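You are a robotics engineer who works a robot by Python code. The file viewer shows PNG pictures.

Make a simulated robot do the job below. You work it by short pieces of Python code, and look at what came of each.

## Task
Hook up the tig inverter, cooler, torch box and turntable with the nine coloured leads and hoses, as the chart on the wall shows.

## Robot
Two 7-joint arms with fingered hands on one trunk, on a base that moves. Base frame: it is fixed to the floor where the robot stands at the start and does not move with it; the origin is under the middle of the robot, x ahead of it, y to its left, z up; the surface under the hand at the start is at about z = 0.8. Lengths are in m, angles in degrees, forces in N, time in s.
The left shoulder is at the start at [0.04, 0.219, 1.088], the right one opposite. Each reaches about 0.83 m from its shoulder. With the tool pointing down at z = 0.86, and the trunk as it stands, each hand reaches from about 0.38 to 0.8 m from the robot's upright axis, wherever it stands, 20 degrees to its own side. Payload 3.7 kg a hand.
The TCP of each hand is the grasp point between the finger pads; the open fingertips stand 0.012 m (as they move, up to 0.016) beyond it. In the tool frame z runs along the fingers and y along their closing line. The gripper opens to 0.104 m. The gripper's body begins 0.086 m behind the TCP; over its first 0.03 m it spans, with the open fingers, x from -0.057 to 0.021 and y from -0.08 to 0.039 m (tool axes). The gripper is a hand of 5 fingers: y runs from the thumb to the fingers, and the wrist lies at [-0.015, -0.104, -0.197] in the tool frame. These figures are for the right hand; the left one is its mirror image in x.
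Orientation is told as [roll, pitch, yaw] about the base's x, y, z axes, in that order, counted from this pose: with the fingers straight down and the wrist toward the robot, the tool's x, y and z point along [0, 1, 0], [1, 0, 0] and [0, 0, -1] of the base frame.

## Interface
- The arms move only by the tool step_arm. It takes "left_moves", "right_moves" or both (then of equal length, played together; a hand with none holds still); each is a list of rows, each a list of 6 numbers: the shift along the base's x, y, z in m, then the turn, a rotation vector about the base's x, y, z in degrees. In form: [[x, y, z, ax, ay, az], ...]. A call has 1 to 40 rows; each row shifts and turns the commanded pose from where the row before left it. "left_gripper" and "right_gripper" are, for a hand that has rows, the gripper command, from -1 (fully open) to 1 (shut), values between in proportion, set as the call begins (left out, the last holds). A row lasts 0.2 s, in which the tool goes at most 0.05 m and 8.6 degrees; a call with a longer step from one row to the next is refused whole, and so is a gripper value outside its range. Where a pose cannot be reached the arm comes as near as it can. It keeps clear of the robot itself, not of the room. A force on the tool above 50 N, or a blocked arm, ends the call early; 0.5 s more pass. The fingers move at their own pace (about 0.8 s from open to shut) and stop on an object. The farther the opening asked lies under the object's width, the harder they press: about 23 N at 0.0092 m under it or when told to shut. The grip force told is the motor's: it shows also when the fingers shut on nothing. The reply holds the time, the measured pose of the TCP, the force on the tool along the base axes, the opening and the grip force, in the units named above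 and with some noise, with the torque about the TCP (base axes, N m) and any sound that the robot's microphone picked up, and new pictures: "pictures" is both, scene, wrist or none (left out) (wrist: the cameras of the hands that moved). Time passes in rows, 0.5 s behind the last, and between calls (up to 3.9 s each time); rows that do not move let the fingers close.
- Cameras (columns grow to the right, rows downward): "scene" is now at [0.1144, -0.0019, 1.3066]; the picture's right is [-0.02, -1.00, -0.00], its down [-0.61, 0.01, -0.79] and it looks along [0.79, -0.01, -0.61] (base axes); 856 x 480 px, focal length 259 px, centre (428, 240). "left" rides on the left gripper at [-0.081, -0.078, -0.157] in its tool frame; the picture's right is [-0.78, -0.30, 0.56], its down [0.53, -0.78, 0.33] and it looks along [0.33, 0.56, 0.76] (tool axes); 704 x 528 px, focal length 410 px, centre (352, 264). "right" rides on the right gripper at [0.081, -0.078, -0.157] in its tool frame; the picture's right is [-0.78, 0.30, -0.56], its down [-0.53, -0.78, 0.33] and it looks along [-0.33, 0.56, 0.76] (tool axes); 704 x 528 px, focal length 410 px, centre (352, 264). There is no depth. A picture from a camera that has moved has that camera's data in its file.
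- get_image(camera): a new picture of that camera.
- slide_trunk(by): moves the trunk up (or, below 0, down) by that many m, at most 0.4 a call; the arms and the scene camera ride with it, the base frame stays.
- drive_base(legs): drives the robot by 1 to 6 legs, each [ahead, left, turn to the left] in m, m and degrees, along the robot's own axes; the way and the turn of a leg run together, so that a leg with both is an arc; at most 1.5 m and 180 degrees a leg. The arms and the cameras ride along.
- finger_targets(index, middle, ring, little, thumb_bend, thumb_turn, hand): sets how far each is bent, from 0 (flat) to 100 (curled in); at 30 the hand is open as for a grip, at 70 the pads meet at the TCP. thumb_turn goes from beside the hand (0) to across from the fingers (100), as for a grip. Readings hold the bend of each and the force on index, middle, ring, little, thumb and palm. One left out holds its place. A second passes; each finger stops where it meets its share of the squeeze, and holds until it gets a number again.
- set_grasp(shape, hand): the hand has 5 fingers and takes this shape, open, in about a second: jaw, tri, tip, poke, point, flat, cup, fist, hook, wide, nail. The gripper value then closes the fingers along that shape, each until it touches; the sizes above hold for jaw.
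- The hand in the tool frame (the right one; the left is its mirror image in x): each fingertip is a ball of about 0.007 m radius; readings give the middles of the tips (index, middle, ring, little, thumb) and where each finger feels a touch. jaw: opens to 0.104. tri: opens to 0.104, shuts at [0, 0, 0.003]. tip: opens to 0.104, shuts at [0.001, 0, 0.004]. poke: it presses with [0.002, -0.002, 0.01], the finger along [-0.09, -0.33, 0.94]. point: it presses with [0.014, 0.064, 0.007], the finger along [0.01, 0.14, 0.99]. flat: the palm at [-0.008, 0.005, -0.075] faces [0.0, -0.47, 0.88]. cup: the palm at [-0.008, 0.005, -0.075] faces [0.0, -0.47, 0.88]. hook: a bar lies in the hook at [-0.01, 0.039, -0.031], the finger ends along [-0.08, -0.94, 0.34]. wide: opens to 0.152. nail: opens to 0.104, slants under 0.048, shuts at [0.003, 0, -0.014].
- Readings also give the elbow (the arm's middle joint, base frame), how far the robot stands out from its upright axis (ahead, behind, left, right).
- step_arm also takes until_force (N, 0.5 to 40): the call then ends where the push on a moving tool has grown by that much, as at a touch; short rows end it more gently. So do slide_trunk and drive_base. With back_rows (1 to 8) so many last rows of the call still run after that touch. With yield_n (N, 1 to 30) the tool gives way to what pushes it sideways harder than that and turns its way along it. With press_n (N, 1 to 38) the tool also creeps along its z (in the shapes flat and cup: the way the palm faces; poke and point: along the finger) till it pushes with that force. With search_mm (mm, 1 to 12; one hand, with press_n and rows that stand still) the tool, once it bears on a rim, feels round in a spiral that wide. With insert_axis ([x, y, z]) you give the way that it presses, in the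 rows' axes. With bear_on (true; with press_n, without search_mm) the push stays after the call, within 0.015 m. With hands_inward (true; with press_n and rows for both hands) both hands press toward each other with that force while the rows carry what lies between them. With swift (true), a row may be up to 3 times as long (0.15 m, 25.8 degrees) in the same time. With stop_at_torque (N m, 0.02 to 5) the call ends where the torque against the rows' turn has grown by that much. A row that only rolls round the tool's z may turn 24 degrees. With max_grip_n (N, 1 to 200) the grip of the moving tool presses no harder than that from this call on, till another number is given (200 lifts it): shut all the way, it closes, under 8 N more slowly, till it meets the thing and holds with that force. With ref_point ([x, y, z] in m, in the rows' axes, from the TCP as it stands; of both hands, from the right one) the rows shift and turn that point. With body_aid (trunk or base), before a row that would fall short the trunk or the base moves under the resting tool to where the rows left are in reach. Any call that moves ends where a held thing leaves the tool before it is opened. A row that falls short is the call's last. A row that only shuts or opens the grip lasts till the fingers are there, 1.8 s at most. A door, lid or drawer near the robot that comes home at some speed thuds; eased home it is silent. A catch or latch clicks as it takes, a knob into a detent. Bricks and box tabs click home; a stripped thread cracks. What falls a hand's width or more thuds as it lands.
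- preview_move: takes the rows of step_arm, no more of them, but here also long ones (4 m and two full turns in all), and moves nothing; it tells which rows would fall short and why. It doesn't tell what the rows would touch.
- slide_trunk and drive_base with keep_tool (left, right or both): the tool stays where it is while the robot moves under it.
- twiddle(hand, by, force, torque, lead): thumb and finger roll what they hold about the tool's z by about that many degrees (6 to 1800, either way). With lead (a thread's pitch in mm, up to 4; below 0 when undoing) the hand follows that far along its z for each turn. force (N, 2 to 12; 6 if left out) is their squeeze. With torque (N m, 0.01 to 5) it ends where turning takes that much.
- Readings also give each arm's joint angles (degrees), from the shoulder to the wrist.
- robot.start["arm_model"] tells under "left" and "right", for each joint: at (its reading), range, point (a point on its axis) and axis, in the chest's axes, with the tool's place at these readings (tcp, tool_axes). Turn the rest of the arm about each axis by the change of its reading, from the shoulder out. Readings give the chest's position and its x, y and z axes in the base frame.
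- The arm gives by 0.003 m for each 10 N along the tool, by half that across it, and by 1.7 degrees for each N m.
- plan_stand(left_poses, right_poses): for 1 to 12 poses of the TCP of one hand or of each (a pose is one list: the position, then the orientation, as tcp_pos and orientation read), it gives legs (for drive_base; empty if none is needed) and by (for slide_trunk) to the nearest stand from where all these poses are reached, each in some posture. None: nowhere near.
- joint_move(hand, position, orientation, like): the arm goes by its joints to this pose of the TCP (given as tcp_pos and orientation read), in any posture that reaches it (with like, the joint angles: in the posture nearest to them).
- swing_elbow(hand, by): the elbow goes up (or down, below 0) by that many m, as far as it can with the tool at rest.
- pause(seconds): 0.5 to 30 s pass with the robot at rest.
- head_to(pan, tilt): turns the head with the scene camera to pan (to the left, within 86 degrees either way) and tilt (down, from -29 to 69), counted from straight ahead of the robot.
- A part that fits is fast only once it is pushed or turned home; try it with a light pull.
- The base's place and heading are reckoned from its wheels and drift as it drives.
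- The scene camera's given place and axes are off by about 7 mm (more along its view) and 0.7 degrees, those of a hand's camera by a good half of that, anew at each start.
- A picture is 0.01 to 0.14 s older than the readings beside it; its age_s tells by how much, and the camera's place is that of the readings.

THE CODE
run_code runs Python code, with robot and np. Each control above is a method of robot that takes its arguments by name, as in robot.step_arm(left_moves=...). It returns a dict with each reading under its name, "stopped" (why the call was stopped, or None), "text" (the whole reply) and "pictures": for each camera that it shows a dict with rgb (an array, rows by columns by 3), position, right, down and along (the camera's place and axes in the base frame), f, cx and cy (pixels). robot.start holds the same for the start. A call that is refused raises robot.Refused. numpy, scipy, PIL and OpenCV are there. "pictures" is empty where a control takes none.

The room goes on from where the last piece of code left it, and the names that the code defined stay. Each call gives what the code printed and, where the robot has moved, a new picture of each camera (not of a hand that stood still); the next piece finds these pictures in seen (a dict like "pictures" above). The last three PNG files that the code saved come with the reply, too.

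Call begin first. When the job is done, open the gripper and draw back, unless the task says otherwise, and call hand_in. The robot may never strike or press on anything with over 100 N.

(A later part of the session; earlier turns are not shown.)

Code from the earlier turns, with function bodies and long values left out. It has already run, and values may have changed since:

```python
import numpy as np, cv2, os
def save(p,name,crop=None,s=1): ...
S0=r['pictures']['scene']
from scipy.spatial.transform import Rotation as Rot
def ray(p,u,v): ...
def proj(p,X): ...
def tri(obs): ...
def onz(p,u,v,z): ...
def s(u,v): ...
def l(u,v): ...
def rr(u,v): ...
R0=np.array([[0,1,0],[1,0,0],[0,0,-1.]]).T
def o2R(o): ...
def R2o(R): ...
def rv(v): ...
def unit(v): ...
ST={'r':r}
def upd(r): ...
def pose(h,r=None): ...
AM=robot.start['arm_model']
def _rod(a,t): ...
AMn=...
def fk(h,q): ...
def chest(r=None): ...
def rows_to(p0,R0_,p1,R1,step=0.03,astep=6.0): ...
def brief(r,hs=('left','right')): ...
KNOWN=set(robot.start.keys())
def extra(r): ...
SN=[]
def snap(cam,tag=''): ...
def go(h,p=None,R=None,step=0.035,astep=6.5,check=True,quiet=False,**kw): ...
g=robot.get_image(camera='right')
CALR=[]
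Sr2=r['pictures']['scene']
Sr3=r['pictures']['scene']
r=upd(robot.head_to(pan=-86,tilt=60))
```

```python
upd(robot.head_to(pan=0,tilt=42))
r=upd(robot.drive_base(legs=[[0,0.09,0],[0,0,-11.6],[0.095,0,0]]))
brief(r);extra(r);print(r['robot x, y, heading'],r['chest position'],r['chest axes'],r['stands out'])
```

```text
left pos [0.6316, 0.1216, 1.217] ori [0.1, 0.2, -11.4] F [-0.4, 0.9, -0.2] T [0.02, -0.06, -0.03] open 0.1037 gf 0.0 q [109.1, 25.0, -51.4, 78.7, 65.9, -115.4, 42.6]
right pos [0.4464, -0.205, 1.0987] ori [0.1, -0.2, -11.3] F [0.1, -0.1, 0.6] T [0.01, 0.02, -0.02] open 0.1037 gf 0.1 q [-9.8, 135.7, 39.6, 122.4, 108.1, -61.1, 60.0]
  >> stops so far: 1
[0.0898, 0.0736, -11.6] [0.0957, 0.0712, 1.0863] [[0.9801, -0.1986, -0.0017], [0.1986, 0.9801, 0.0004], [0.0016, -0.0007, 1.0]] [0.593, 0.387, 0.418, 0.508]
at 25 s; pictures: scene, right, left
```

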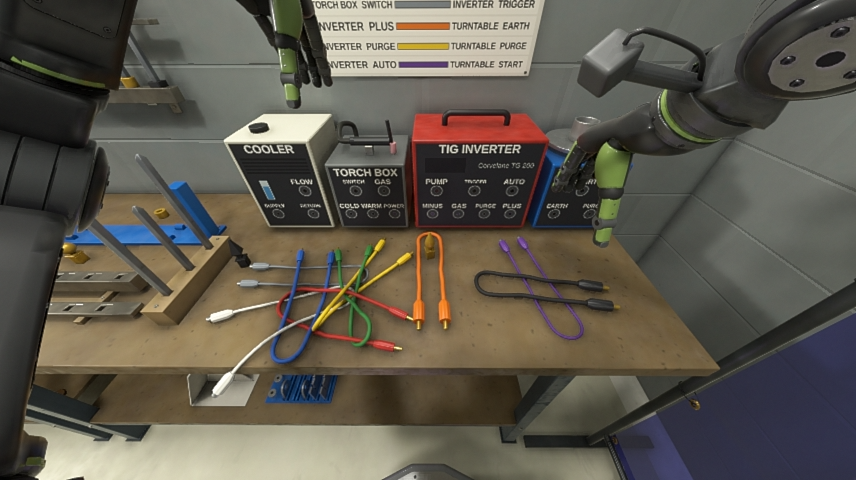

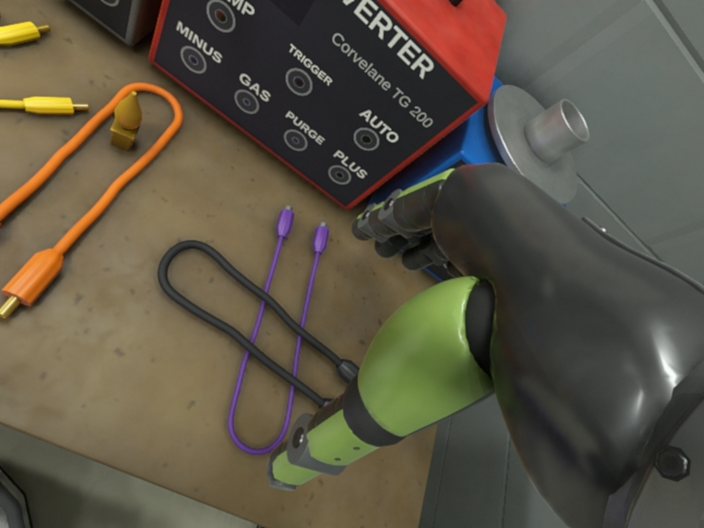

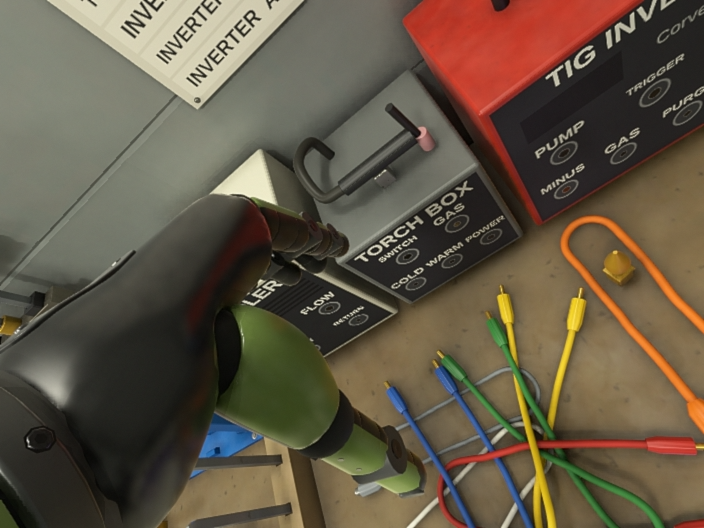

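```python
Q=rv([0,0,-11.6])
def pose(h,r=None):
    r=r or ST['r']; return Q.T@np.array(r[h+'_tcp_pos'],float),Q.T@o2R(r[h+'_orientation'])
def chest(r=None):
    r=r or ST['r']; return Q.T@np.array(r['chest position']),Q.T@np.array(r['chest axes']).T
def camW(p,cam,tag=''):
    p=dict(p)
    for k in('position','right','down','along'):p[k]=Q.T@np.array(p[k],float)
    p['cam']=cam;p['tag']=tag;p['id']=len(SN);SN.append(p);return p
def snap(cam,tag=''):
    return camW(robot.get_image(camera=cam)['pictures'][cam],cam,tag)
def rowsW(rows): return [list(map(float,np.r_[Q@np.array(x[:3]),Q@np.array(x[3:])])) for x in rows]
def brief(r,hs=('left','right')):
    for h in hs:
        p,R=pose(h,r)
        print(h,'pos',p,'ori',np.round(R2o(R),1),'F',np.round(Q.T@r[h+'_ft_force'],1),'T',np.round(Q.T@r[h+'_ft_torque'],2),'open',r[h+'_opening'],'gf',r[h+'_finger_force'],'elb',np.round(Q.T@r[h+'_elbow'],2),'q',np.round(r[h+'_joint angles']).astype(int).tolist())
    if r.get('stopped'): print('STOPPED:',r['stopped'])
def extra(r):
    out=[ln for ln in r['text'].split('\n') if ln.split(':')[0] not in KNOWN and 'joints allow' not in ln and not ln.startswith('stops so far')]
    if out: print('  >>',' | '.join(out))
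def run_rows(h,rows,check=True,quiet=False,**kw):
    rows=rowsW(rows)
    if check:
        pv=robot.preview_move(**{h+'_moves':rows})
        if 'every row is in reach' not in pv['text']:
            print('PREVIEW:',pv['text']);raise RuntimeError('not in reach')
    if 'g' in kw: kw[h+'_gripper']=kw.pop('g')
    for k in('insert_axis','ref_point'):
        if k in kw: kw[k]=list(map(float,Q@np.array(kw[k])))
    r=upd(robot.step_arm(**{h+'_moves':rows},**kw))
    if not quiet: brief(r,[h])
    extra(r)
    if r.get('stopped') and 'until_force' not in kw and 'press_n' not in kw and 'stop_at_torque' not in kw: raise RuntimeError(r['stopped'])
    return r
def go(h,p=None,R=None,step=0.03,astep=6,**kw):
    p0,Rc=pose(h)
    if p is None:p=p0
    if R is None:R=Rc
    R=np.asarray(R,float)
    if R.shape==(3,):R=o2R(R)
    return run_rows(h,rows_to(p0,Rc,p,R,step,astep),**kw)
brief(ST['r']);print(chest())
CALR=[]
for p,o in [((0.50,-0.11,1.08),(0,0,0)),((0.55,-0.15,1.03),(0,-20,10)),((0.56,-0.05,1.02),(0,-25,-25)),((0.58,-0.15,1.02),(10,-10,-50)),((0.56,-0.2,1.02),(-10,-20,-20)),((0.55,-0.10,1.03),(0,-5,30))]:
    go('right',p,o); robot.pause(seconds=0.5); CALR.append(snap('right'))
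def sheet(ps,name,cols=2,s=1):
    ims=[np.asarray(p['rgb'] if isinstance(p,dict) else p) for p in ps]
    H=max(i.shape[0] for i in ims);W=max(i.shape[1] for i in ims)
    rows=-(-len(ims)//cols);o=np.zeros((rows*H,cols*W,3),np.uint8)
    for k,i in enumerate(ims): o[k//cols*H:k//cols*H+i.shape[0],k%cols*W:k%cols*W+i.shape[1]]=i
    save(o,name,s=s)
sheet(CALR,'a.png')
```

```text
left pos [0.5942 0.2461 1.217 ] ori [0.1 0.2 0.2] F [-0.6  0.8 -0.2] T [ 0.03 -0.05 -0.03] open 0.1037 gf 0.0 elb [0.39 0.43 1.19] q [109, 25, -51, 79, 66, -115, 43]
right pos [ 0.4785 -0.1111  1.0987] ori [ 0.1 -0.2  0.3] F [ 0.1 -0.1  0.6] T [ 0.01  0.02 -0.02] open 0.1037 gf 0.1 elb [ 0.18 -0.34  1.32] q [-10, 136, 40, 122, 108, -61, 60]
(array([0.0794, 0.089 , 1.0863]), array([[ 1.    , -0.0025,  0.0017],
       [ 0.0025,  1.    , -0.0004],
       [-0.0017,  0.0004,  1.    ]]))
right pos [ 0.5013 -0.1097  1.0801] ori [ 0.   0.  -0.2] F [-0.3  0.9  0.5] T [ 0.   -0.02 -0.02] open 0.1037 gf 0.0 elb [ 0.2  -0.34  1.31] q [-16, 136, 41, 121, 103, -60, 62]
right pos [ 0.5506 -0.1499  1.0299] ori [  0.3 -20.   10.1] F [0.1 0.5 0. ] T [-0.    0.01  0.01] open 0.1037 gf 0.0 elb [ 0.19 -0.41  1.23] q [-21, 118, 31, 130, 62, -43, 68]
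PREVIEW: right hand would fall short: row 6 (row 6: joint 1, 2 at its end (1 is at the shoulder); short by 0.005 m and 2.0 degrees; another posture of the arm reaches the last pose; with body_aid the robot looks for a place from which the rows are in reach)
right fingertips at the last pose, as now bent (base frame): [[0.584, -0.189, 1.042], [0.575, -0.203, 1.042], [0.563, -0.216, 1.045], [0.547, -0.222, 1.062], [0.495, -0.13, 0.994]]
Traceback (most recent call last):
  File "code10", line 46, in <module>
    go('right',p,o); robot.pause(seconds=0.5); CALR.append(snap('right'))
    ~~^^^^^^^^^^^^^
  File "code10", line 42, in go
    return run_rows(h,rows_to(p0,Rc,p,R,step,astep),**kw)
  File "code10", line 27, in run_rows
    print('PREVIEW:',pv['text']);raise RuntimeError('not in reach')
                                 ^^^^^^^^^^^^^^^^^^^^^^^^^^^^^^^^^^
RuntimeError: not in reach
at 28 s; pictures: scene, right
```

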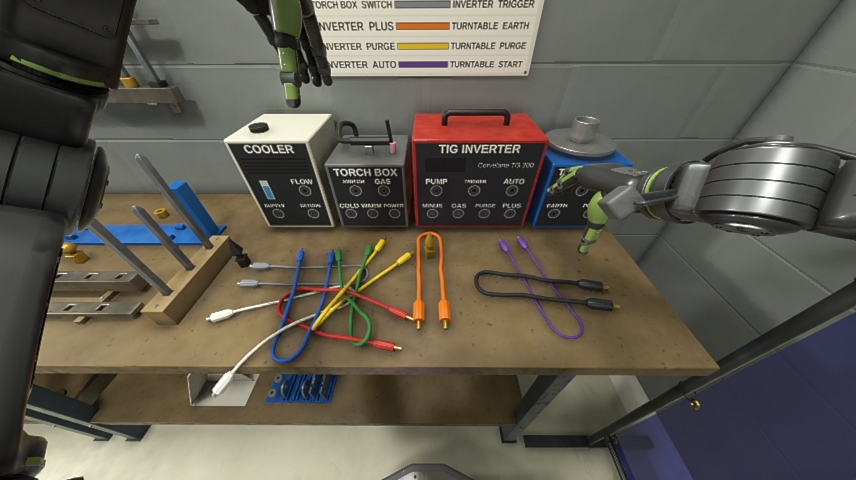

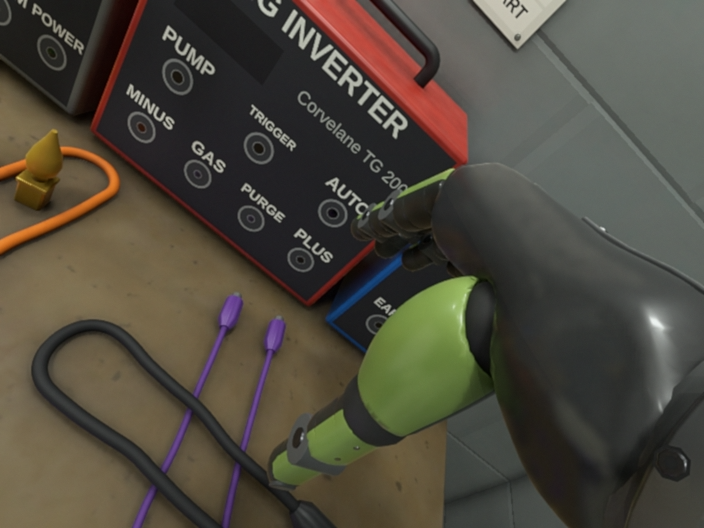

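```python
for h in ('left','right'):
    p,R,P,A=fk(h,np.zeros(7));print(h,p);print(R.round(3));print(P);print(A.round(3))
```

```text
left [ 0.0044  0.2042 -0.8299]
[[-0.     0.799 -0.601]
 [ 1.    -0.    -0.   ]
 [-0.    -0.601 -0.799]]
[[ 0.0387  0.151   0.0006]
 [ 0.0387  0.2195  0.0006]
 [ 0.0388  0.2194 -0.0945]
 [ 0.059   0.2194 -0.3166]
 [ 0.0392  0.2194 -0.4104]
 [ 0.0394  0.2192 -0.6095]
 [ 0.0395  0.2192 -0.6645]]
[[ 0.    -1.     0.   ]
 [ 1.     0.     0.001]
 [-0.001  0.     1.   ]
 [ 0.    -1.     0.   ]
 [-0.001  0.     1.   ]
 [ 0.    -1.     0.   ]
 [-0.001  0.     1.   ]]
right [ 0.0043 -0.2042 -0.8297]
[[-0.     0.799 -0.601]
 [ 1.    -0.    -0.   ]
 [-0.    -0.601 -0.799]]
[[ 0.0387 -0.1503  0.0007]
 [ 0.0387 -0.2188  0.0007]
 [ 0.0388 -0.2189 -0.0945]
 [ 0.059  -0.219  -0.3165]
 [ 0.0391 -0.219  -0.4102]
 [ 0.0393 -0.219  -0.6093]
 [ 0.0394 -0.219  -0.6643]]
[[ 0.    -1.     0.   ]
 [-1.    -0.    -0.001]
 [ 0.001 -0.    -1.   ]
 [ 0.    -1.     0.   ]
 [ 0.001 -0.    -1.   ]
 [ 0.    -1.     0.   ]
 [ 0.001 -0.    -1.   ]]
at 28 s; pictures: none, as the robot has not moved
```

```python
import warnings;warnings.filterwarnings('ignore')
Z0={h:fk(h,np.zeros(7)) for h in('left','right')}
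RNG=AMn['left']['rng']
def wrap(a): return (a+180)%360-180
def ik_all(h,p,R,ch=None,n=72):
    c,C=ch or chest()
    p=C.T@(np.asarray(p,float)-c);R=C.T@R
    s=1 if h=='left' else -1
    S=Z0[h][2][1];u0=Z0[h][2][3]-S;f0=Z0[h][2][5]-Z0[h][2][3];u0=u0*[1,0,1];f0=f0*[1,0,1]
    W=p+R@np.array([0.015*s,-0.1045,-0.1972]);d=W-S;D=np.linalg.norm(d)
    a,b=np.linalg.norm(u0),np.linalg.norm(f0)
    cs=(D*D-a*a-b*b)/(2*a*b)
    if abs(cs)>1:return np.zeros((0,7)),np.zeros((0,3))
    q4=np.degrees(np.arccos(cs)+np.arctan2(u0[0],-u0[2])+np.arctan2(-f0[0],-f0[2]))
    R4=rv([0,-q4,0]);w0=u0+R4@f0
    ax=np.cross(w0,d);Ra=rv(unit(ax)*np.degrees(np.arctan2(np.linalg.norm(ax),w0@d)))
    sw=np.arange(n)*360/n
    Ru=Rot.from_rotvec(np.outer(sw,unit(d)),degrees=True)*Rot.from_matrix(Ra)
    E=Ru.apply(u0)+S
    e=Ru.as_euler('YXZ',degrees=True)
    Rw=(Ru*Rot.from_matrix(R4)).inv()*Rot.from_matrix(R@Z0[h][1].T)
    w=Rw.as_euler('ZYZ',degrees=True)
    out=[];El=[]
    for e_ in (e,np.c_[e[:,0]+180,180-e[:,1],e[:,2]+180]):
        for w_ in (w,np.c_[w[:,0]+180,-w[:,1],w[:,2]+180]):
            q=np.c_[-e_[:,0],s*e_[:,1],s*e_[:,2],np.full(n,q4),s*w_[:,0],-w_[:,1],s*w_[:,2]]
            q=wrap(q);out.append(q);El.append(E@C.T+c)
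    return np.vstack(out),np.vstack(El)
def margin(q): 
    q=np.atleast_2d(q);return np.minimum(q-RNG[:,0],RNG[:,1]-q).min(1)
def ik_show(h,p,R,ch=None,every=3):
    q,E=ik_all(h,p,R,ch)
    if len(q)==0: print('out of reach');return
    m=margin(q)
    for i in np.where(m>0)[0][::every]: print('  ',np.round(q[i]).astype(int),'m',int(m[i]),'elb',E[i].round(2))
p,R=pose('right');print(ST['r']['right_joint angles']);ik_show('right',p,R)
def Rgrip(h,az,tilt,roll=0,pitch=0):
    # plug axis heading az (deg); tool tilted 'tilt' from vertical toward the plug's tip; tip on the index side
    a=np.radians(tilt);z=np.array([np.sin(a),0,-np.cos(a)])
    y=np.array([0,-1.,0]) if h=='right' else np.array([0,1.,0])
    R=np.c_[np.cross(y,z),y,z]
    return rv([0,0,az])@rv([0,-pitch,0])@rv([roll,0,0])@R
for Y in (-0.38,-0.1,0.1):
    print('insert right Y',Y);ik_show('right',(0.765,Y,0.85),Rgrip('right',0,40))
```

```text
[-20.7, 117.6, 31.2, 130.5, 62.2, -43.2, 68.5]
   [ 156   65 -145  130   63  -45   66] m 2 elb [ 0.19 -0.41  1.21]
   [ 127   73 -110  130   63  -58   58] m 13 elb [ 0.21 -0.43  1.15]
   [ 83  72 -60 130  61 -70  51] m 13 elb [ 0.24 -0.42  1.08]
   [ 59  62 -31 130  57 -82  43] m 13 elb [ 0.26 -0.41  1.02]
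   [ 49  50 -16 130  52 -94  35] m 13 elb [ 0.29 -0.37  0.97]
   [  46   37   -6  130   45 -104   26] m 10 elb [ 0.32 -0.32  0.92]
   [  46   24    2  130   36 -113   14] m 1 elb [ 0.34 -0.26  0.9 ]
   [ 139   71 -124  130 -117   54 -119] m 13 elb [ 0.21 -0.42  1.17]
   [  96   73  -76  130 -119   66 -127] m 13 elb [ 0.23 -0.43  1.1 ]
   [  64   66  -38  130 -122   78 -134] m 13 elb [ 0.25 -0.41  1.04]
   [  52   54  -20  130 -126   90 -142] m 13 elb [ 0.28 -0.38  0.98]
   [  47   42   -9  130 -132  101 -151] m 13 elb [ 0.31 -0.34  0.94]
   [  45   29   -1  130 -141  111 -162] m 4 elb [ 0.33 -0.28  0.9 ]
   [ -8 140   8 130  49 -22  95] m 7 elb [ 0.18 -0.33  1.32]
   [-13 127  18 130  60 -33  77] m 13 elb [ 0.18 -0.38  1.27]
   [-24 115  35 130  63 -45  66] m 13 elb [ 0.19 -0.41  1.21]
   [-53 107  70 130  63 -58  58] m 12 elb [ 0.21 -0.43  1.15]
   [  -9  135   11  130 -126   25  -93] m 11 elb [ 0.18 -0.35  1.31]
   [ -15  123   23  130 -119   37 -107] m 13 elb [ 0.19 -0.39  1.25]
   [ -31  112   44  130 -117   50 -117] m 13 elb [ 0.2  -0.42  1.19]
insert right Y -0.38
   [ 47  17   2  65 -21 -71  93] m 40 elb [ 0.35 -0.22  0.89]
   [ 48  10  15  65 -31 -68  85] m 32 elb [ 0.36 -0.19  0.89]
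   [ 51   2  27  65 -40 -63  77] m 25 elb [ 0.38 -0.15  0.9 ]
   [ 55  -4  40  65 -49 -57  70] m 19 elb [ 0.39 -0.12  0.92]
   [ 61  -9  54  65 -58 -50  64] m 13 elb [ 0.4  -0.09  0.94]
   [ 68 -13  68  65 -67 -43  59] m 10 elb [ 0.41 -0.08  0.97]
   [ 76 -15  83  65 -76 -35  55] m 8 elb [ 0.42 -0.07  1.01]
   [ 84 -15  98  65 -87 -27  52] m 8 elb [ 0.43 -0.07  1.05]
   [  91  -13  112   65 -100  -18   53] m 10 elb [ 0.43 -0.08  1.09]
   [  98   -9  127   65 -125  -11   66] m 13 elb [ 0.43 -0.09  1.12]
   [105  -2 144  65 147  -8 138] m 2 elb [ 0.43 -0.13  1.15]
   [ 101   41 -133   65   53  -54  154] m 14 elb [ 0.37 -0.33  1.12]
   [  92   45 -114   65   44  -60  147] m 24 elb [ 0.36 -0.34  1.09]
   [ 81  47 -93  65  35 -66 140] m 32 elb [ 0.35 -0.35  1.05]
   [ 70  46 -72  65  26 -70 132] m 39 elb [ 0.34 -0.34  1.01]
   [ 60  42 -53  65  16 -73 124] m 42 elb [ 0.34 -0.33  0.98]
   [ 54  37 -35  65   6 -74 115] m 40 elb [ 0.34 -0.31  0.94]
   [ 49  30 -20  65  -5 -74 107] m 40 elb [ 0.34 -0.28  0.92]
   [ 47  22  -6  65 -15 -73  98] m 42 elb [ 0.35 -0.25  0.9 ]
   [ 47  15   7  65 156  70 -90] m 8 elb [ 0.36 -0.21  0.89]
   [ 49   7  19  65 146  66 -98] m 18 elb [ 0.37 -0.17  0.89]
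   [  52    0   32   65  137   61 -105] m 23 elb [ 0.38 -0.14  0.91]
   [  57   -6   45   65  128   55 -112] m 17 elb [ 0.39 -0.11  0.93]
   [  63  -11   59   65  119   48 -118] m 12 elb [ 0.41 -0.09  0.95]
   [  70  -14   73   65  110   40 -123] m 9 elb [ 0.42 -0.07  0.99]
   [  78  -15   88   65  101   32 -126] m 7 elb [ 0.42 -0.07  1.02]
   [  86  -14  103   65   89   24 -128] m 8 elb [ 0.43 -0.07  1.06]
   [  94  -12  117   65   73   16 -124] m 11 elb [ 0.43 -0.08  1.1 ]
   [ 100   -7  131   65   39    9 -102] m 15 elb [ 0.43 -0.1   1.13]
   [105  -2 144  65 -33   8 -42] m 2 elb [ 0.43 -0.13  1.15]
   [ 101   41 -133   65 -127   54  -26] m 14 elb [ 0.37 -0.33  1.12]
   [  92   45 -114   65 -136   60  -33] m 28 elb [ 0.36 -0.34  1.09]
   [  81   47  -93   65 -145   66  -40] m 19 elb [ 0.35 -0.35  1.05]
   [  70   46  -72   65 -154   70  -48] m 9 elb [ 0.34 -0.34  1.01]
   [ 47  20  -2  65 162  72 -85] m 1 elb [ 0.35 -0.24  0.9 ]
insert right Y -0.1
   [ 47 -16  -2  66 -53 -83 106] m 7 elb [ 0.36 -0.04  0.89]
   [ 101    9 -133   66   65  -75  172] m 0 elb [ 0.43 -0.16  1.13]
   [  95   14 -118   66   54  -82  167] m 4 elb [ 0.43 -0.19  1.1 ]
   [  87   16 -104   66   42  -88  162] m 10 elb [ 0.43 -0.2   1.06]
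   [ 79  17 -89  66  29 -93 155] m 17 elb [ 0.42 -0.2   1.03]
   [ 71  16 -73  66  16 -96 147] m 18 elb [ 0.41 -0.2   0.99]
   [ 63  13 -59  66   3 -98 138] m 17 elb [ 0.4  -0.18  0.95]
   [ 57   8 -45  66 -11 -97 130] m 17 elb [ 0.39 -0.16  0.93]
   [ 52   2 -32  66 -24 -95 122] m 20 elb [ 0.38 -0.13  0.9 ]
   [ 49  -5 -19  66 -37 -90 114] m 17 elb [ 0.37 -0.09  0.89]
   [ 47 -13  -7  66 -49 -85 108] m 10 elb [ 0.36 -0.06  0.89]
   [ 47 -21   6  66 120  78 -77] m 2 elb [ 0.35 -0.02  0.9 ]
   [ 103    7 -137   66 -111   72   -7] m 9 elb [ 0.43 -0.15  1.14]
   [  97   12 -123   66 -122   80  -11] m 23 elb [ 0.43 -0.18  1.11]
   [  90   16 -109   66 -134   86  -16] m 28 elb [ 0.43 -0.2   1.08]
   [  82   17  -94   66 -146   92  -23] m 17 elb [ 0.42 -0.2   1.04]
   [  73   17  -78   66 -159   96  -30] m 4 elb [ 0.42 -0.2   1.  ]
   [ 52   2 -32  66 156  95 -58] m 7 elb [ 0.38 -0.13  0.9 ]
   [ 49  -5 -19  66 143  90 -66] m 17 elb [ 0.37 -0.09  0.89]
   [ 47 -13  -7  66 131  85 -72] m 10 elb [ 0.36 -0.06  0.89]
insert right Y 0.1
out of reach
at 28 s; pictures: none, as the robot has not moved
```

```python
def jmove(h,p,R,like=None,quiet=False):
    R=np.asarray(R,float)
    if R.shape==(3,):R=o2R(R)
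    kw={} if like is None else {'like':[float(x) for x in like]}
    r=upd(robot.joint_move(hand=h,position=[float(x) for x in Q@np.array(p)],orientation=[float(x) for x in R2o(Q@R)],**kw))
    if not quiet: brief(r,[h])
    extra(r)
    if r.get('stopped'): raise RuntimeError(r['stopped'])
    return r
def jpath(h,q0,q1,n=8):
    c,C=chest()
    for t in np.linspace(0,1,n):
        p,R,P,A=fk(h,np.array(q0)*(1-t)+np.array(q1)*t);print('  tcp',(c+C@p).round(2),'elb',(c+C@P[3]).round(2),'wr',(c+C@P[5]).round(2))
jpath('right',ST['r']['right_joint angles'],[83,72,-60,130,61,-70,51])
p,R=pose('right')
jmove('right',p,R,like=[83,72,-60,130,61,-70,51])
for p,o in [((0.58,-0.10,1.02),(0,-25,-15)),((0.60,-0.20,1.02),(0,-20,-40)),((0.60,-0.28,1.0),(10,-35,-20)),((0.58,-0.10,1.03),(0,-10,30)),((0.58,0.0,1.0),(0,-35,20))]:
    try:
        go('right',p,o); robot.pause(seconds=0.5); CALR.append(snap('right'))
    except RuntimeError as e:
        print(e)
        if 'reach' not in str(e): raise
sheet(CALR[2:],'a.png')
```

```text
tcp [ 0.55 -0.15  1.03] elb [ 0.19 -0.41  1.23] wr [ 0.39 -0.19  1.18]
  tcp [ 0.54 -0.21  1.04] elb [ 0.15 -0.42  1.2 ] wr [ 0.37 -0.23  1.19]
  tcp [ 0.54 -0.25  1.04] elb [ 0.13 -0.44  1.17] wr [ 0.36 -0.26  1.18]
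  tcp [ 0.53 -0.26  1.03] elb [ 0.12 -0.44  1.13] wr [ 0.36 -0.28  1.17]
  tcp [ 0.53 -0.25  1.03] elb [ 0.13 -0.45  1.1 ] wr [ 0.36 -0.27  1.17]
  tcp [ 0.54 -0.23  1.02] elb [ 0.16 -0.44  1.08] wr [ 0.37 -0.26  1.16]
  tcp [ 0.55 -0.19  1.02] elb [ 0.2  -0.44  1.07] wr [ 0.38 -0.23  1.17]
  tcp [ 0.55 -0.15  1.03] elb [ 0.24 -0.43  1.08] wr [ 0.39 -0.2   1.18]
right pos [ 0.551  -0.1496  1.03  ] ori [  0.5 -20.   10.3] F [0.2 0.  0.2] T [-0.01  0.02 -0.01] open 0.1037 gf 0.0 elb [ 0.24 -0.42  1.08] q [79, 71, -57, 130, 60, -71, 50]
right pos [ 0.5809 -0.1018  1.0184] ori [  0.  -25.1 -15.2] F [-0.6  0.2 -0.8] T [ 0.03 -0.    0.03] open 0.1037 gf 0.0 elb [ 0.35 -0.35  1.07] q [82, 46, -67, 130, 32, -105, 79]
right pos [ 0.599  -0.1998  1.0201] ori [ -0.1 -19.6 -40.1] F [0.6 0.3 0.7] T [0.02 0.   0.  ] open 0.1037 gf 0.1 elb [ 0.34 -0.35  1.08] q [86, 49, -68, 117, 35, -115, 84]
right pos [ 0.6002 -0.2801  1.0029] ori [ 10.1 -35.  -20. ] F [ 0.  -0.5  0.7] T [-0.01 -0.02  0.01] open 0.1037 gf 0.1 elb [ 0.17 -0.44  1.08] q [69, 84, -65, 127, 24, -58, 82]
right pos [ 0.5806 -0.0987  1.0277] ori [ -0.3 -10.1  30.2] F [-0.5 -0.3  0.7] T [-0.01  0.01  0.03] open 0.1037 gf 0.0 elb [ 0.3  -0.39  1.09] q [87, 59, -64, 114, 78, -69, 26]
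right pos [ 0.5798 -0.0005  0.9998] ori [  0.3 -35.1  19.8] F [-0.2 -0.6 -0.9] T [0.02 0.01 0.  ] open 0.1037 gf 0.0 elb [ 0.33 -0.36  1.03] q [72, 50, -67, 133, 24, -68, 66]
Traceback (most recent call last):
  File "code13", line 24, in <module>
    sheet(CALR[2:],'a.png')
    ^^^^^
NameError: name 'sheet' is not defined
at 46 s; pictures: scene, right
```

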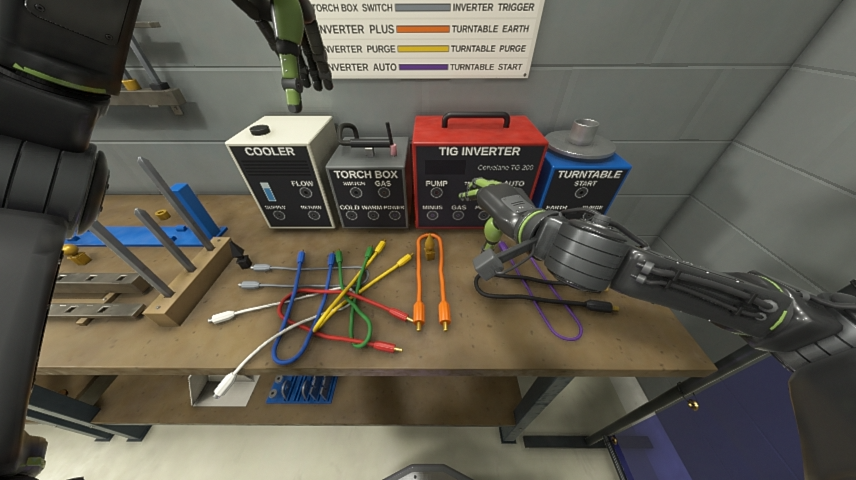

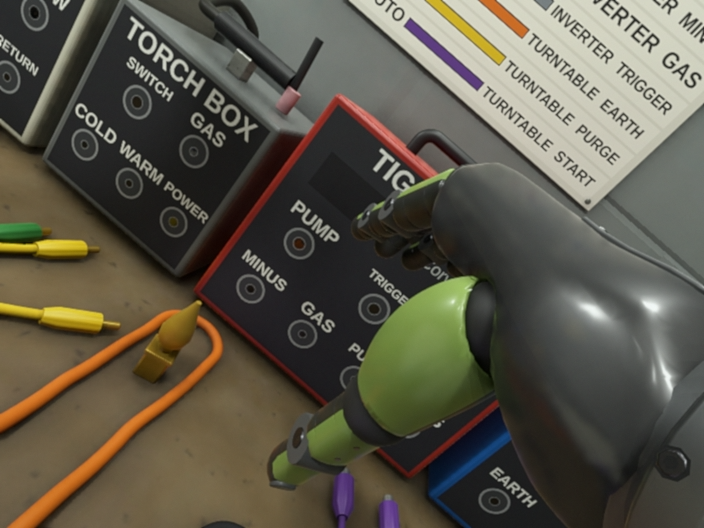

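```python
def sheet(ps,name,cols=2,s=1):
    ims=[np.asarray(p['rgb'] if isinstance(p,dict) else p) for p in ps]
    H=max(i.shape[0] for i in ims);W=max(i.shape[1] for i in ims)
    rows=-(-len(ims)//cols);o=np.zeros((rows*H,cols*W,3),np.uint8)
    for k,i in enumerate(ims): o[k//cols*H:k//cols*H+i.shape[0],k%cols*W:k%cols*W+i.shape[1]]=i
    save(o,name,s=s)
sheet(CALR[2:6],'a.png')
S1=snap('scene');S0w=camW(S0,'scene')
print('rod tops');print(tri([(S1,140,158),(S0w,233,135)]));print(tri([(S1,135,208),(S0w,224,173)]));print(tri([(S1,83,228),(S0w,190,171)]))
for u,v in [(175,325),(143,314),(237,252),(243,267),(226,228)]:print(onz(S1,u,v,0.8))
def onx(p,u,v,x):
    o,d=ray(p,u,v);return o+d*(x-o[0])/d[0]
for u,v in [(226,148),(308,148),(326,168),(407,168),(412,142),(546,142),(553,168),(632,168)]:print(onx(S1,u,v,0.80))
```

```text
rod tops
(array([0.6469, 0.6207, 1.0937]), [array([2.5, 0.6]), array([-1.6, -0.7])])
(array([0.6073, 0.6602, 1.0093]), [array([2.7, 0.4]), array([-1.7, -0.6])])
(array([0.4085, 0.4673, 1.1235]), [array([1. , 0.1]), array([-0.5, -0.2])])
[0.4764 0.629  0.8   ]
[0.5028 0.7189 0.8   ]
[0.6969 0.6179 0.8   ]
[0.6417 0.5719 0.8   ]
[0.8008 0.7087 0.8   ]
[0.8    0.5772 1.0502]
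[0.8    0.3795 1.0503]
[0.8    0.3499 0.9985]
[0.8    0.1442 0.9987]
[0.8    0.1287 1.065 ]
[ 0.8    -0.1879  1.0652]
[ 0.8    -0.2258  0.999 ]
[ 0.8    -0.4255  0.9992]
at 46 s; pictures: a.png
```

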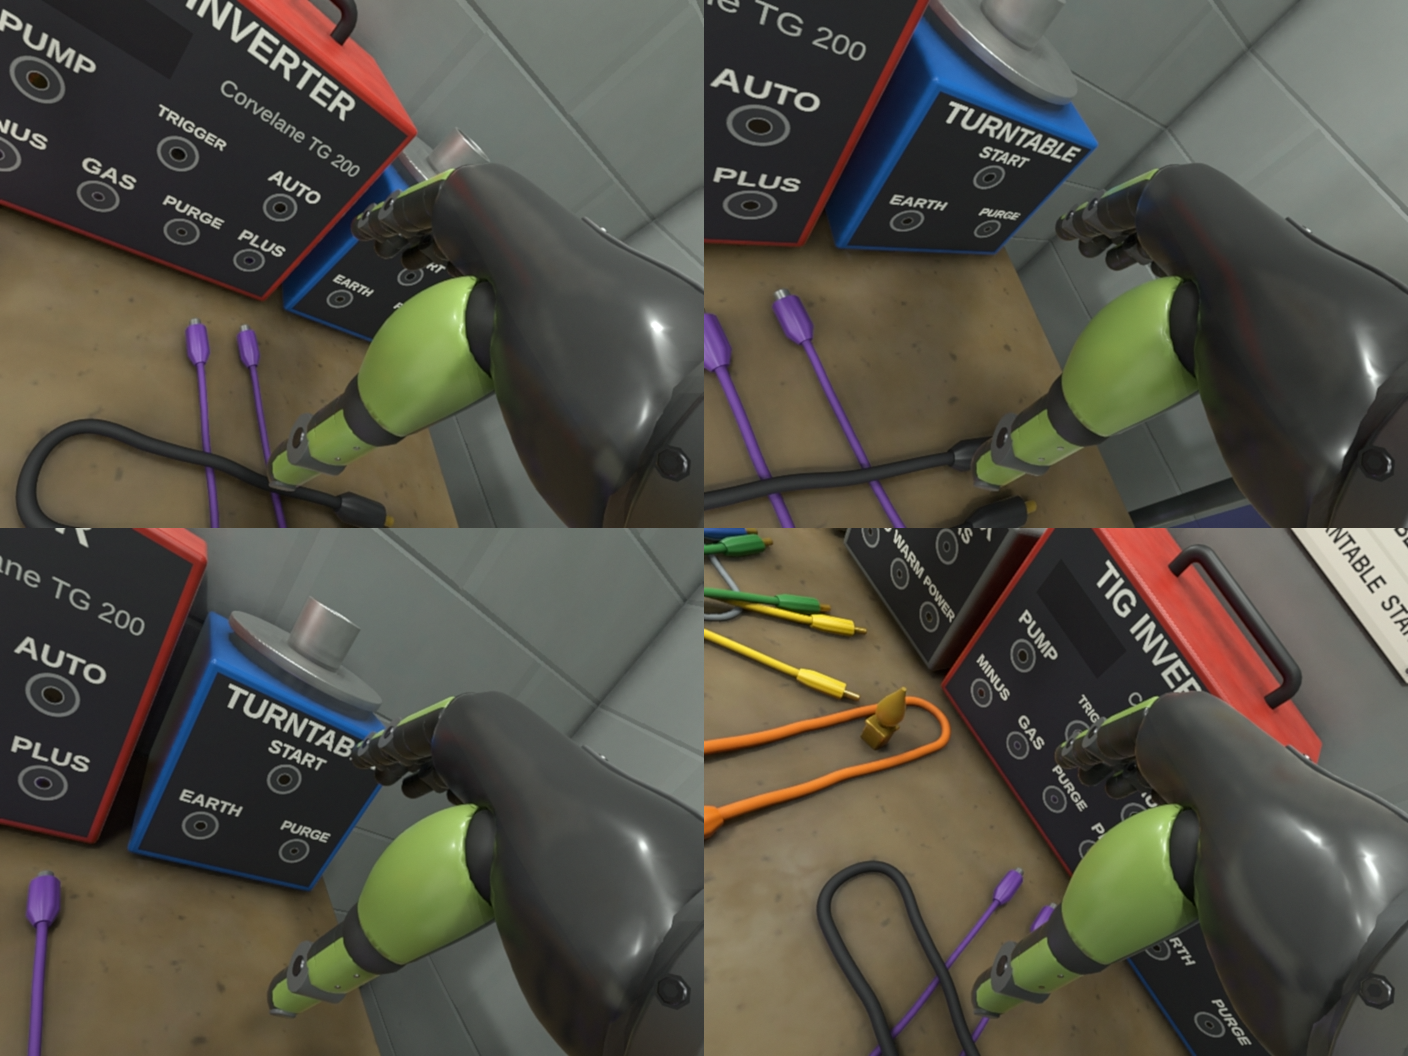

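```python
go('right',(0.55,-0.2,1.05),(0,-25,10))
CALL=[]
for p,o in [((0.58,0.30,1.12),(0,-15,-5)),((0.58,0.28,1.03),(0,-25,15)),((0.60,0.36,1.02),(0,-22,38)),((0.60,0.42,1.02),(-10,-35,20)),((0.58,0.30,1.03),(0,-10,-30)),((0.58,0.2,1.0),(0,-35,-20)),((0.56,0.33,1.0),(0,0,-10))]:
    try:
        go('left',p,o); robot.pause(seconds=0.5); CALL.append(snap('left'))
    except RuntimeError as e:
        print(e)
        if 'reach' not in str(e): raise
sheet(CALL[:4],'a.png');sheet(CALL[4:],'b.png')
```

```text
right pos [ 0.5481 -0.1991  1.0513] ori [  0.1 -25.2  10. ] F [-0.4 -0.4  0. ] T [ 0.01 -0.05 -0.03] open 0.1037 gf 0.1 elb [ 0.18 -0.44  1.09] q [80, 82, -57, 130, 64, -59, 44]
left pos [0.5784 0.3011 1.1195] ori [ -0.2 -14.9  -5.1] F [ 0.3 -0.8 -0.3] T [0.02 0.   0.03] open 0.1037 gf 0.1 elb [0.32 0.55 1.13] q [96, 53, -58, 114, 66, -91, 50]
left pos [0.5826 0.279  1.0313] ori [ -0.  -24.9  14.9] F [ 0.4 -0.7  0.5] T [ 0.02 -0.01  0.  ] open 0.1037 gf 0.2 elb [0.35 0.53 1.09] q [88, 46, -72, 128, 36, -103, 81]
left pos [0.5972 0.3604 1.0193] ori [  0.  -22.2  38.4] F [-0.2 -0.  -0.9] T [ 0.01 -0.04  0.02] open 0.1037 gf 0.1 elb [0.35 0.53 1.09] q [87, 47, -73, 119, 34, -114, 88]
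left pos [0.6002 0.4219 1.021 ] ori [ -9.9 -35.1  19.7] F [ 0.6  0.7 -0.2] T [ 0.03  0.01 -0.02] open 0.1037 gf 0.1 elb [0.2  0.62 1.08] q [77, 78, -69, 129, 26, -67, 81]
left pos [0.5792 0.2974 1.0314] ori [  0.1 -10.  -30. ] F [-1.3 -0.9 -0.6] T [-0.02 -0.02 -0.02] open 0.1037 gf 0.0 elb [0.28 0.58 1.1 ] q [90, 62, -67, 112, 82, -68, 22]
left pos [0.5797 0.2006 0.9983] ori [  0.1 -34.6 -20.2] F [-0.6  0.1 -0.4] T [-0.04  0.02  0.02] open 0.1037 gf 0.0 elb [0.31 0.56 1.05] q [78, 55, -72, 132, 28, -62, 67]
left pos [0.5609 0.3302 0.9999] ori [-0.  -0.5 -9.8] F [0.4 0.5 0. ] T [-0.02  0.03  0.  ] open 0.1037 gf 0.0 elb [0.29 0.58 1.1 ] q [92, 62, -71, 115, 74, -81, 43]
at 65 s; pictures: scene, right, left, a.png, b.png
```

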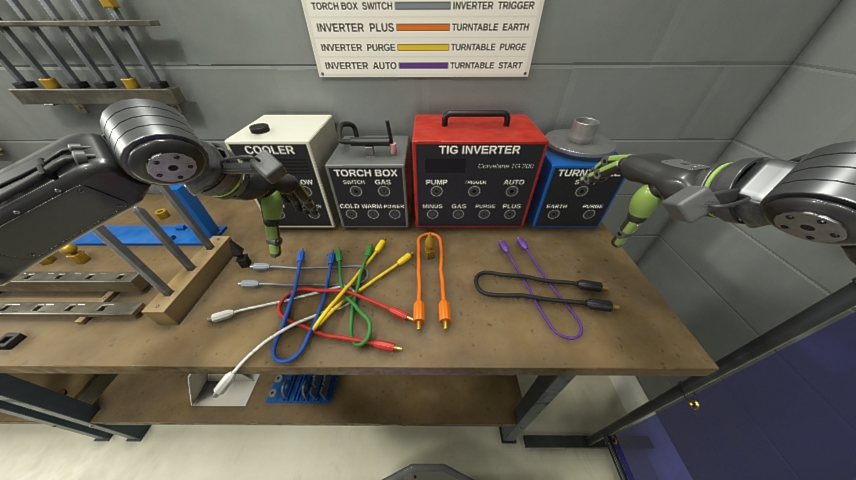

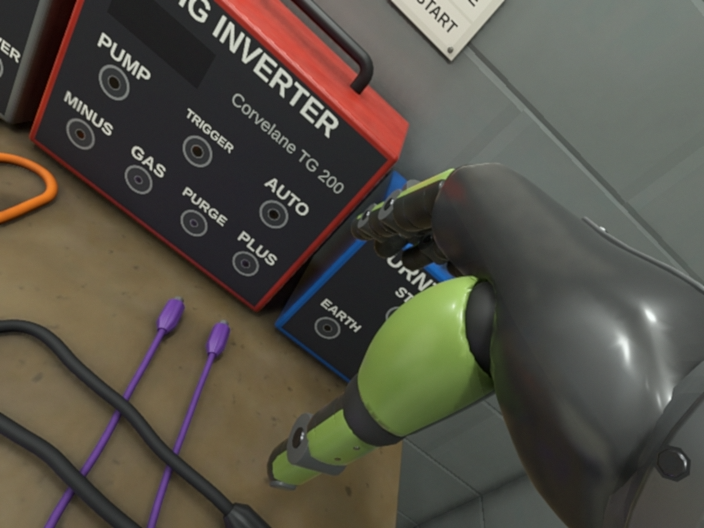

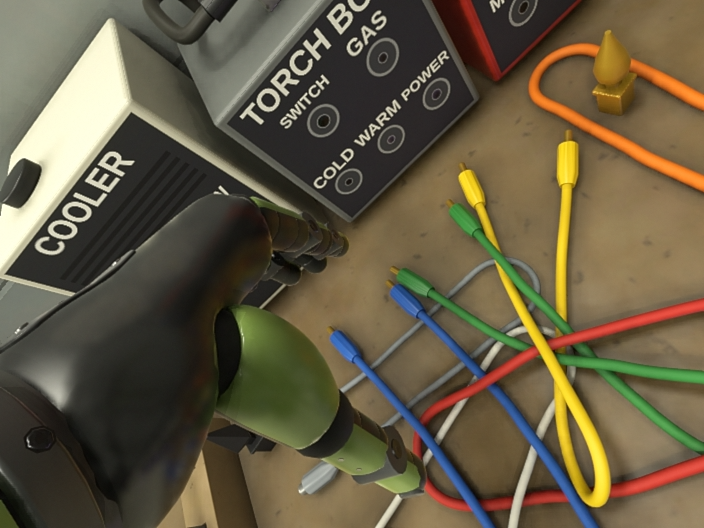

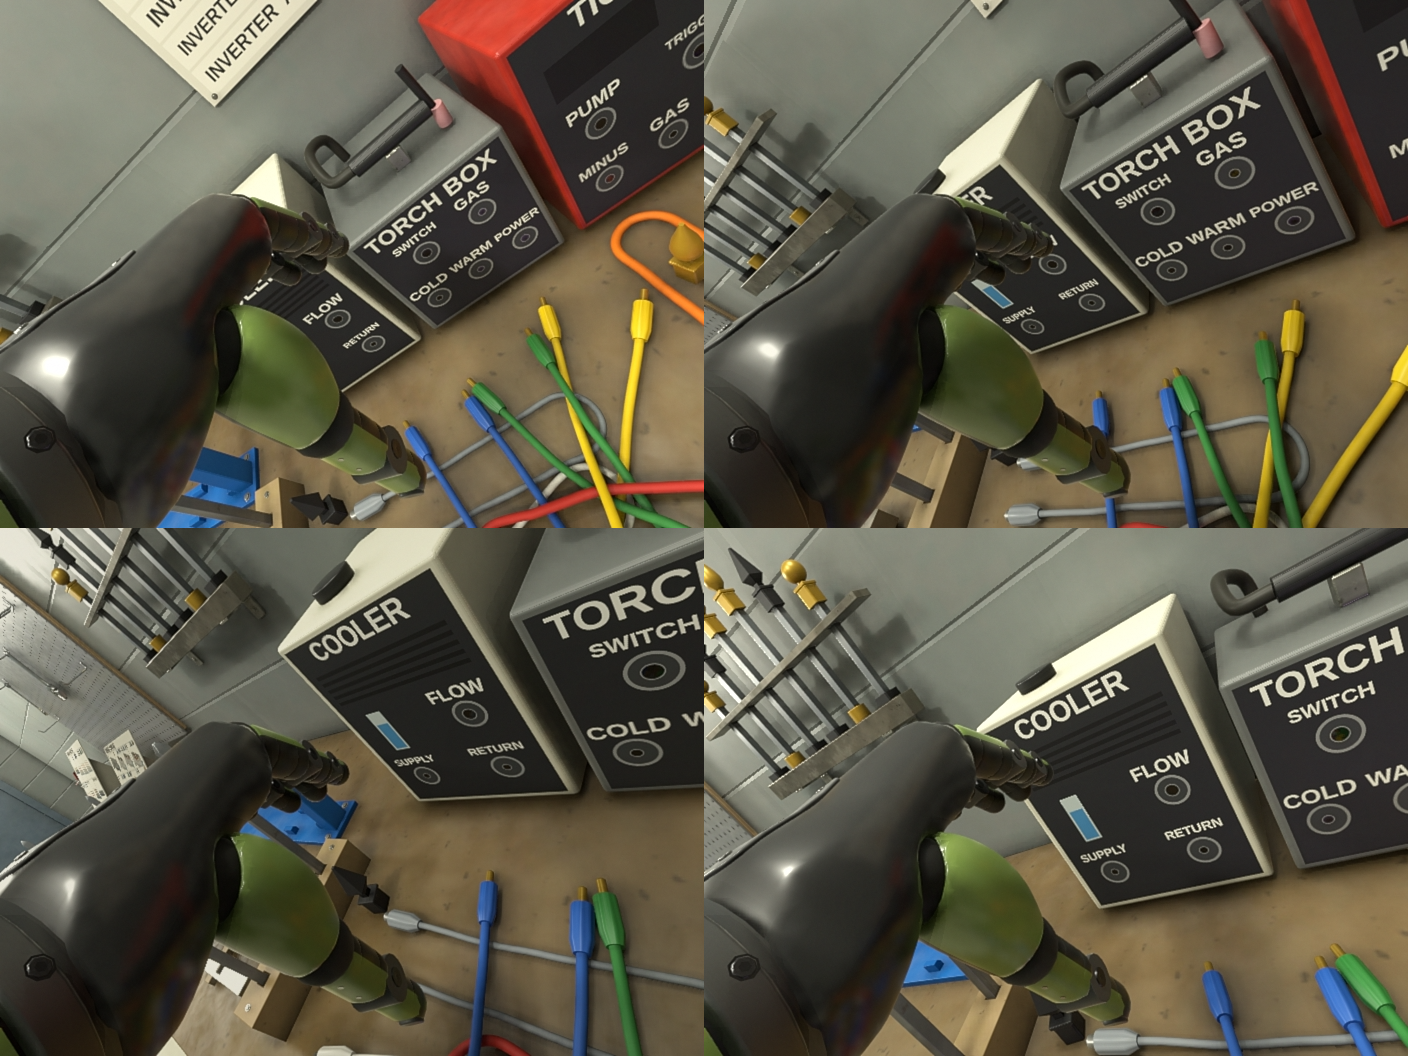

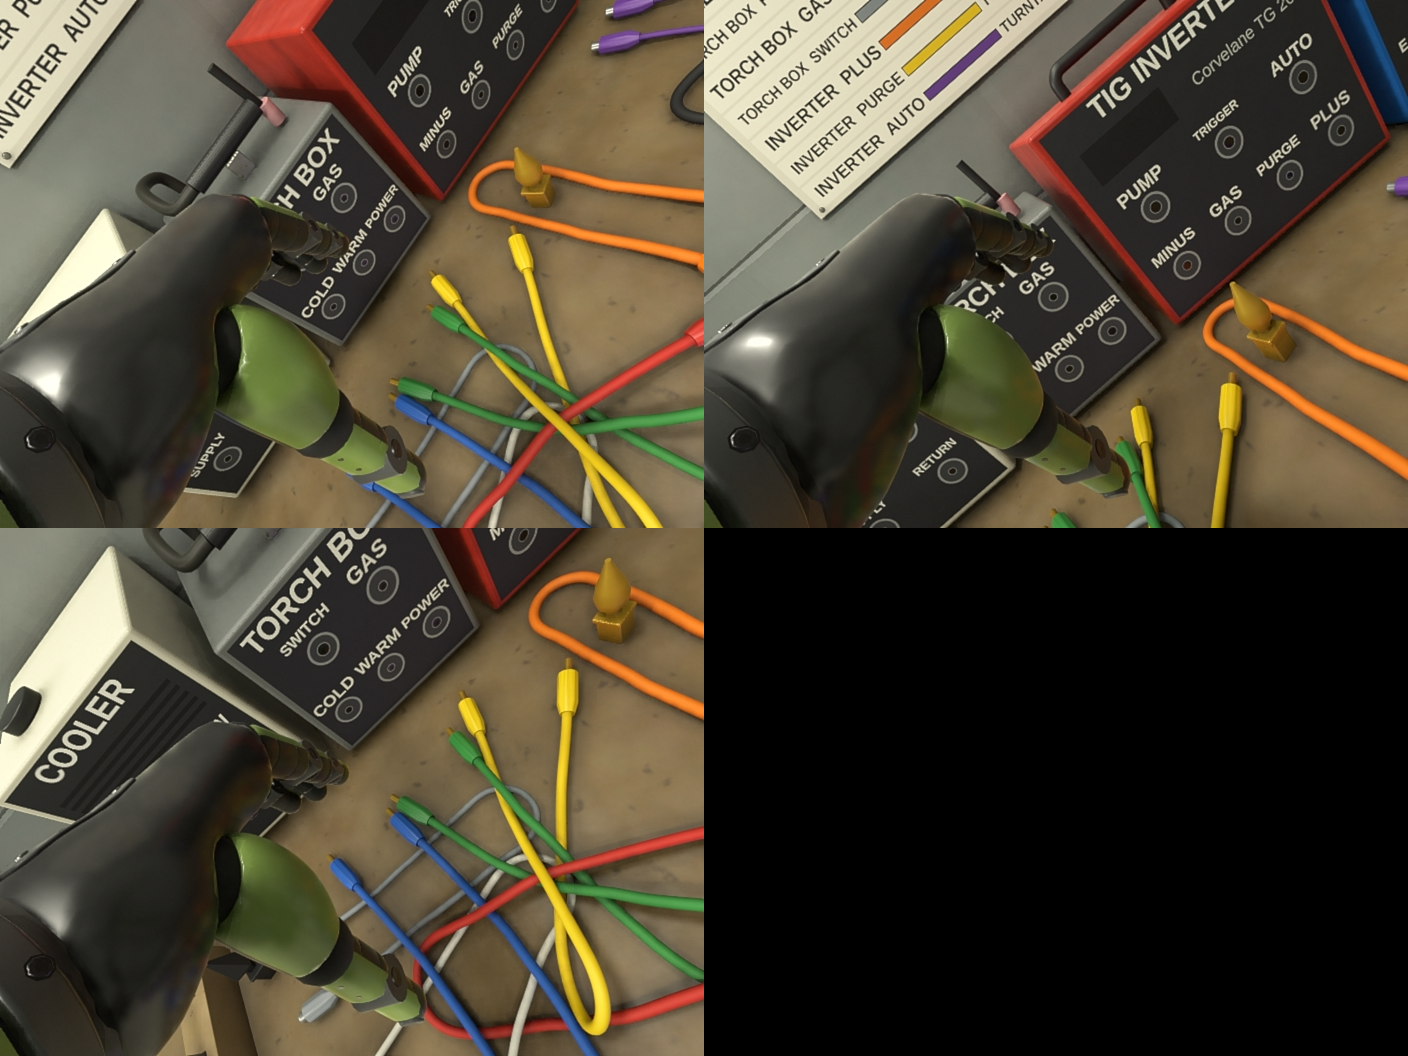

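```python
SOCK={'SUPPLY':(277,214),'RETURN':(313,214),'FLOW':(306,191),'COLD':(352,214),'WARM':(373,214),'POWER':(395,214),'SWITCH':(356,191),'TGAS':(384,191),'PUMP':(436,191),'TRIG':(474,191),'AUTO':(512,191),'MINUS':(433,214),'IGAS':(458,214),'IPURGE':(484,214),'PLUS':(510,214),'EARTH':(554,214),'START':(580,191),'TPURGE':(590,214)}
SOCK={k:onx(S1,u,v,0.80) for k,(u,v) in SOCK.items()}
CAL={c:np.zeros(6) for c in('left','right','scene')}
def cc(p,cal=None):
    "camera with the mount correction applied"
    x=CAL[p['cam']] if cal is None else cal
    M=np.c_[p['right'],p['down'],p['along']];q=dict(p)
    q['position']=p['position']+M@x[:3];M2=M@Rot.from_rotvec(x[3:6]).as_matrix()
    q['right'],q['down'],q['along']=M2.T
    return q
def warp(p,o,eu,ev,half,res,halfv=None):
    n=int(round(half/res));m=n if halfv is None else int(round(halfv/res))
    U,V=np.meshgrid(np.arange(-n,n+1)*res,np.arange(-m,m+1)*res)
    X=np.asarray(o)+U[...,None]*np.asarray(eu)+V[...,None]*np.asarray(ev)
    uv=proj(p,X).astype(np.float32)
    uv[((X-p['position'])@p['along'])<0.01]=-100
    return cv2.remap(np.asarray(p['rgb']),uv[...,0]-0.5,uv[...,1]-0.5,cv2.INTER_CUBIC)
EY=np.array([0,-1.,0]);EZ=np.array([0,0,-1.])
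ims=[warp(cc(CALR[2]),SOCK[k],EY,EZ,0.035,0.0002) for k in('PUMP','TRIG','IGAS','PLUS')]+[warp(cc(CALL[3]),SOCK[k],EY,EZ,0.035,0.0002) for k in('SWITCH','COLD','RETURN','FLOW')]
sheet(ims,'a.png',4)
print(SOCK)
```

```text
{'SUPPLY': array([0.8   , 0.5311, 0.8538]), 'RETURN': array([0.8  , 0.426, 0.854]), 'FLOW': array([0.8   , 0.422 , 0.9311]), 'COLD': array([0.8   , 0.3123, 0.8541]), 'WARM': array([0.8   , 0.2511, 0.8542]), 'POWER': array([0.8   , 0.187 , 0.8543]), 'SWITCH': array([0.8   , 0.2862, 0.9313]), 'TGAS': array([0.8   , 0.2102, 0.9314]), 'PUMP': array([0.8   , 0.0692, 0.9316]), 'TRIG': array([ 0.8   , -0.0337,  0.9317]), 'AUTO': array([ 0.8   , -0.1366,  0.9318]), 'MINUS': array([0.8   , 0.0764, 0.8545]), 'IGAS': array([0.8   , 0.0037, 0.8546]), 'IPURGE': array([ 0.8   , -0.0719,  0.8547]), 'PLUS': array([ 0.8   , -0.1475,  0.8549]), 'EARTH': array([ 0.8   , -0.2752,  0.8551]), 'START': array([ 0.8   , -0.3204,  0.9321]), 'TPURGE': array([ 0.8   , -0.3796,  0.8552])}
at 65 s; pictures: a.png
```

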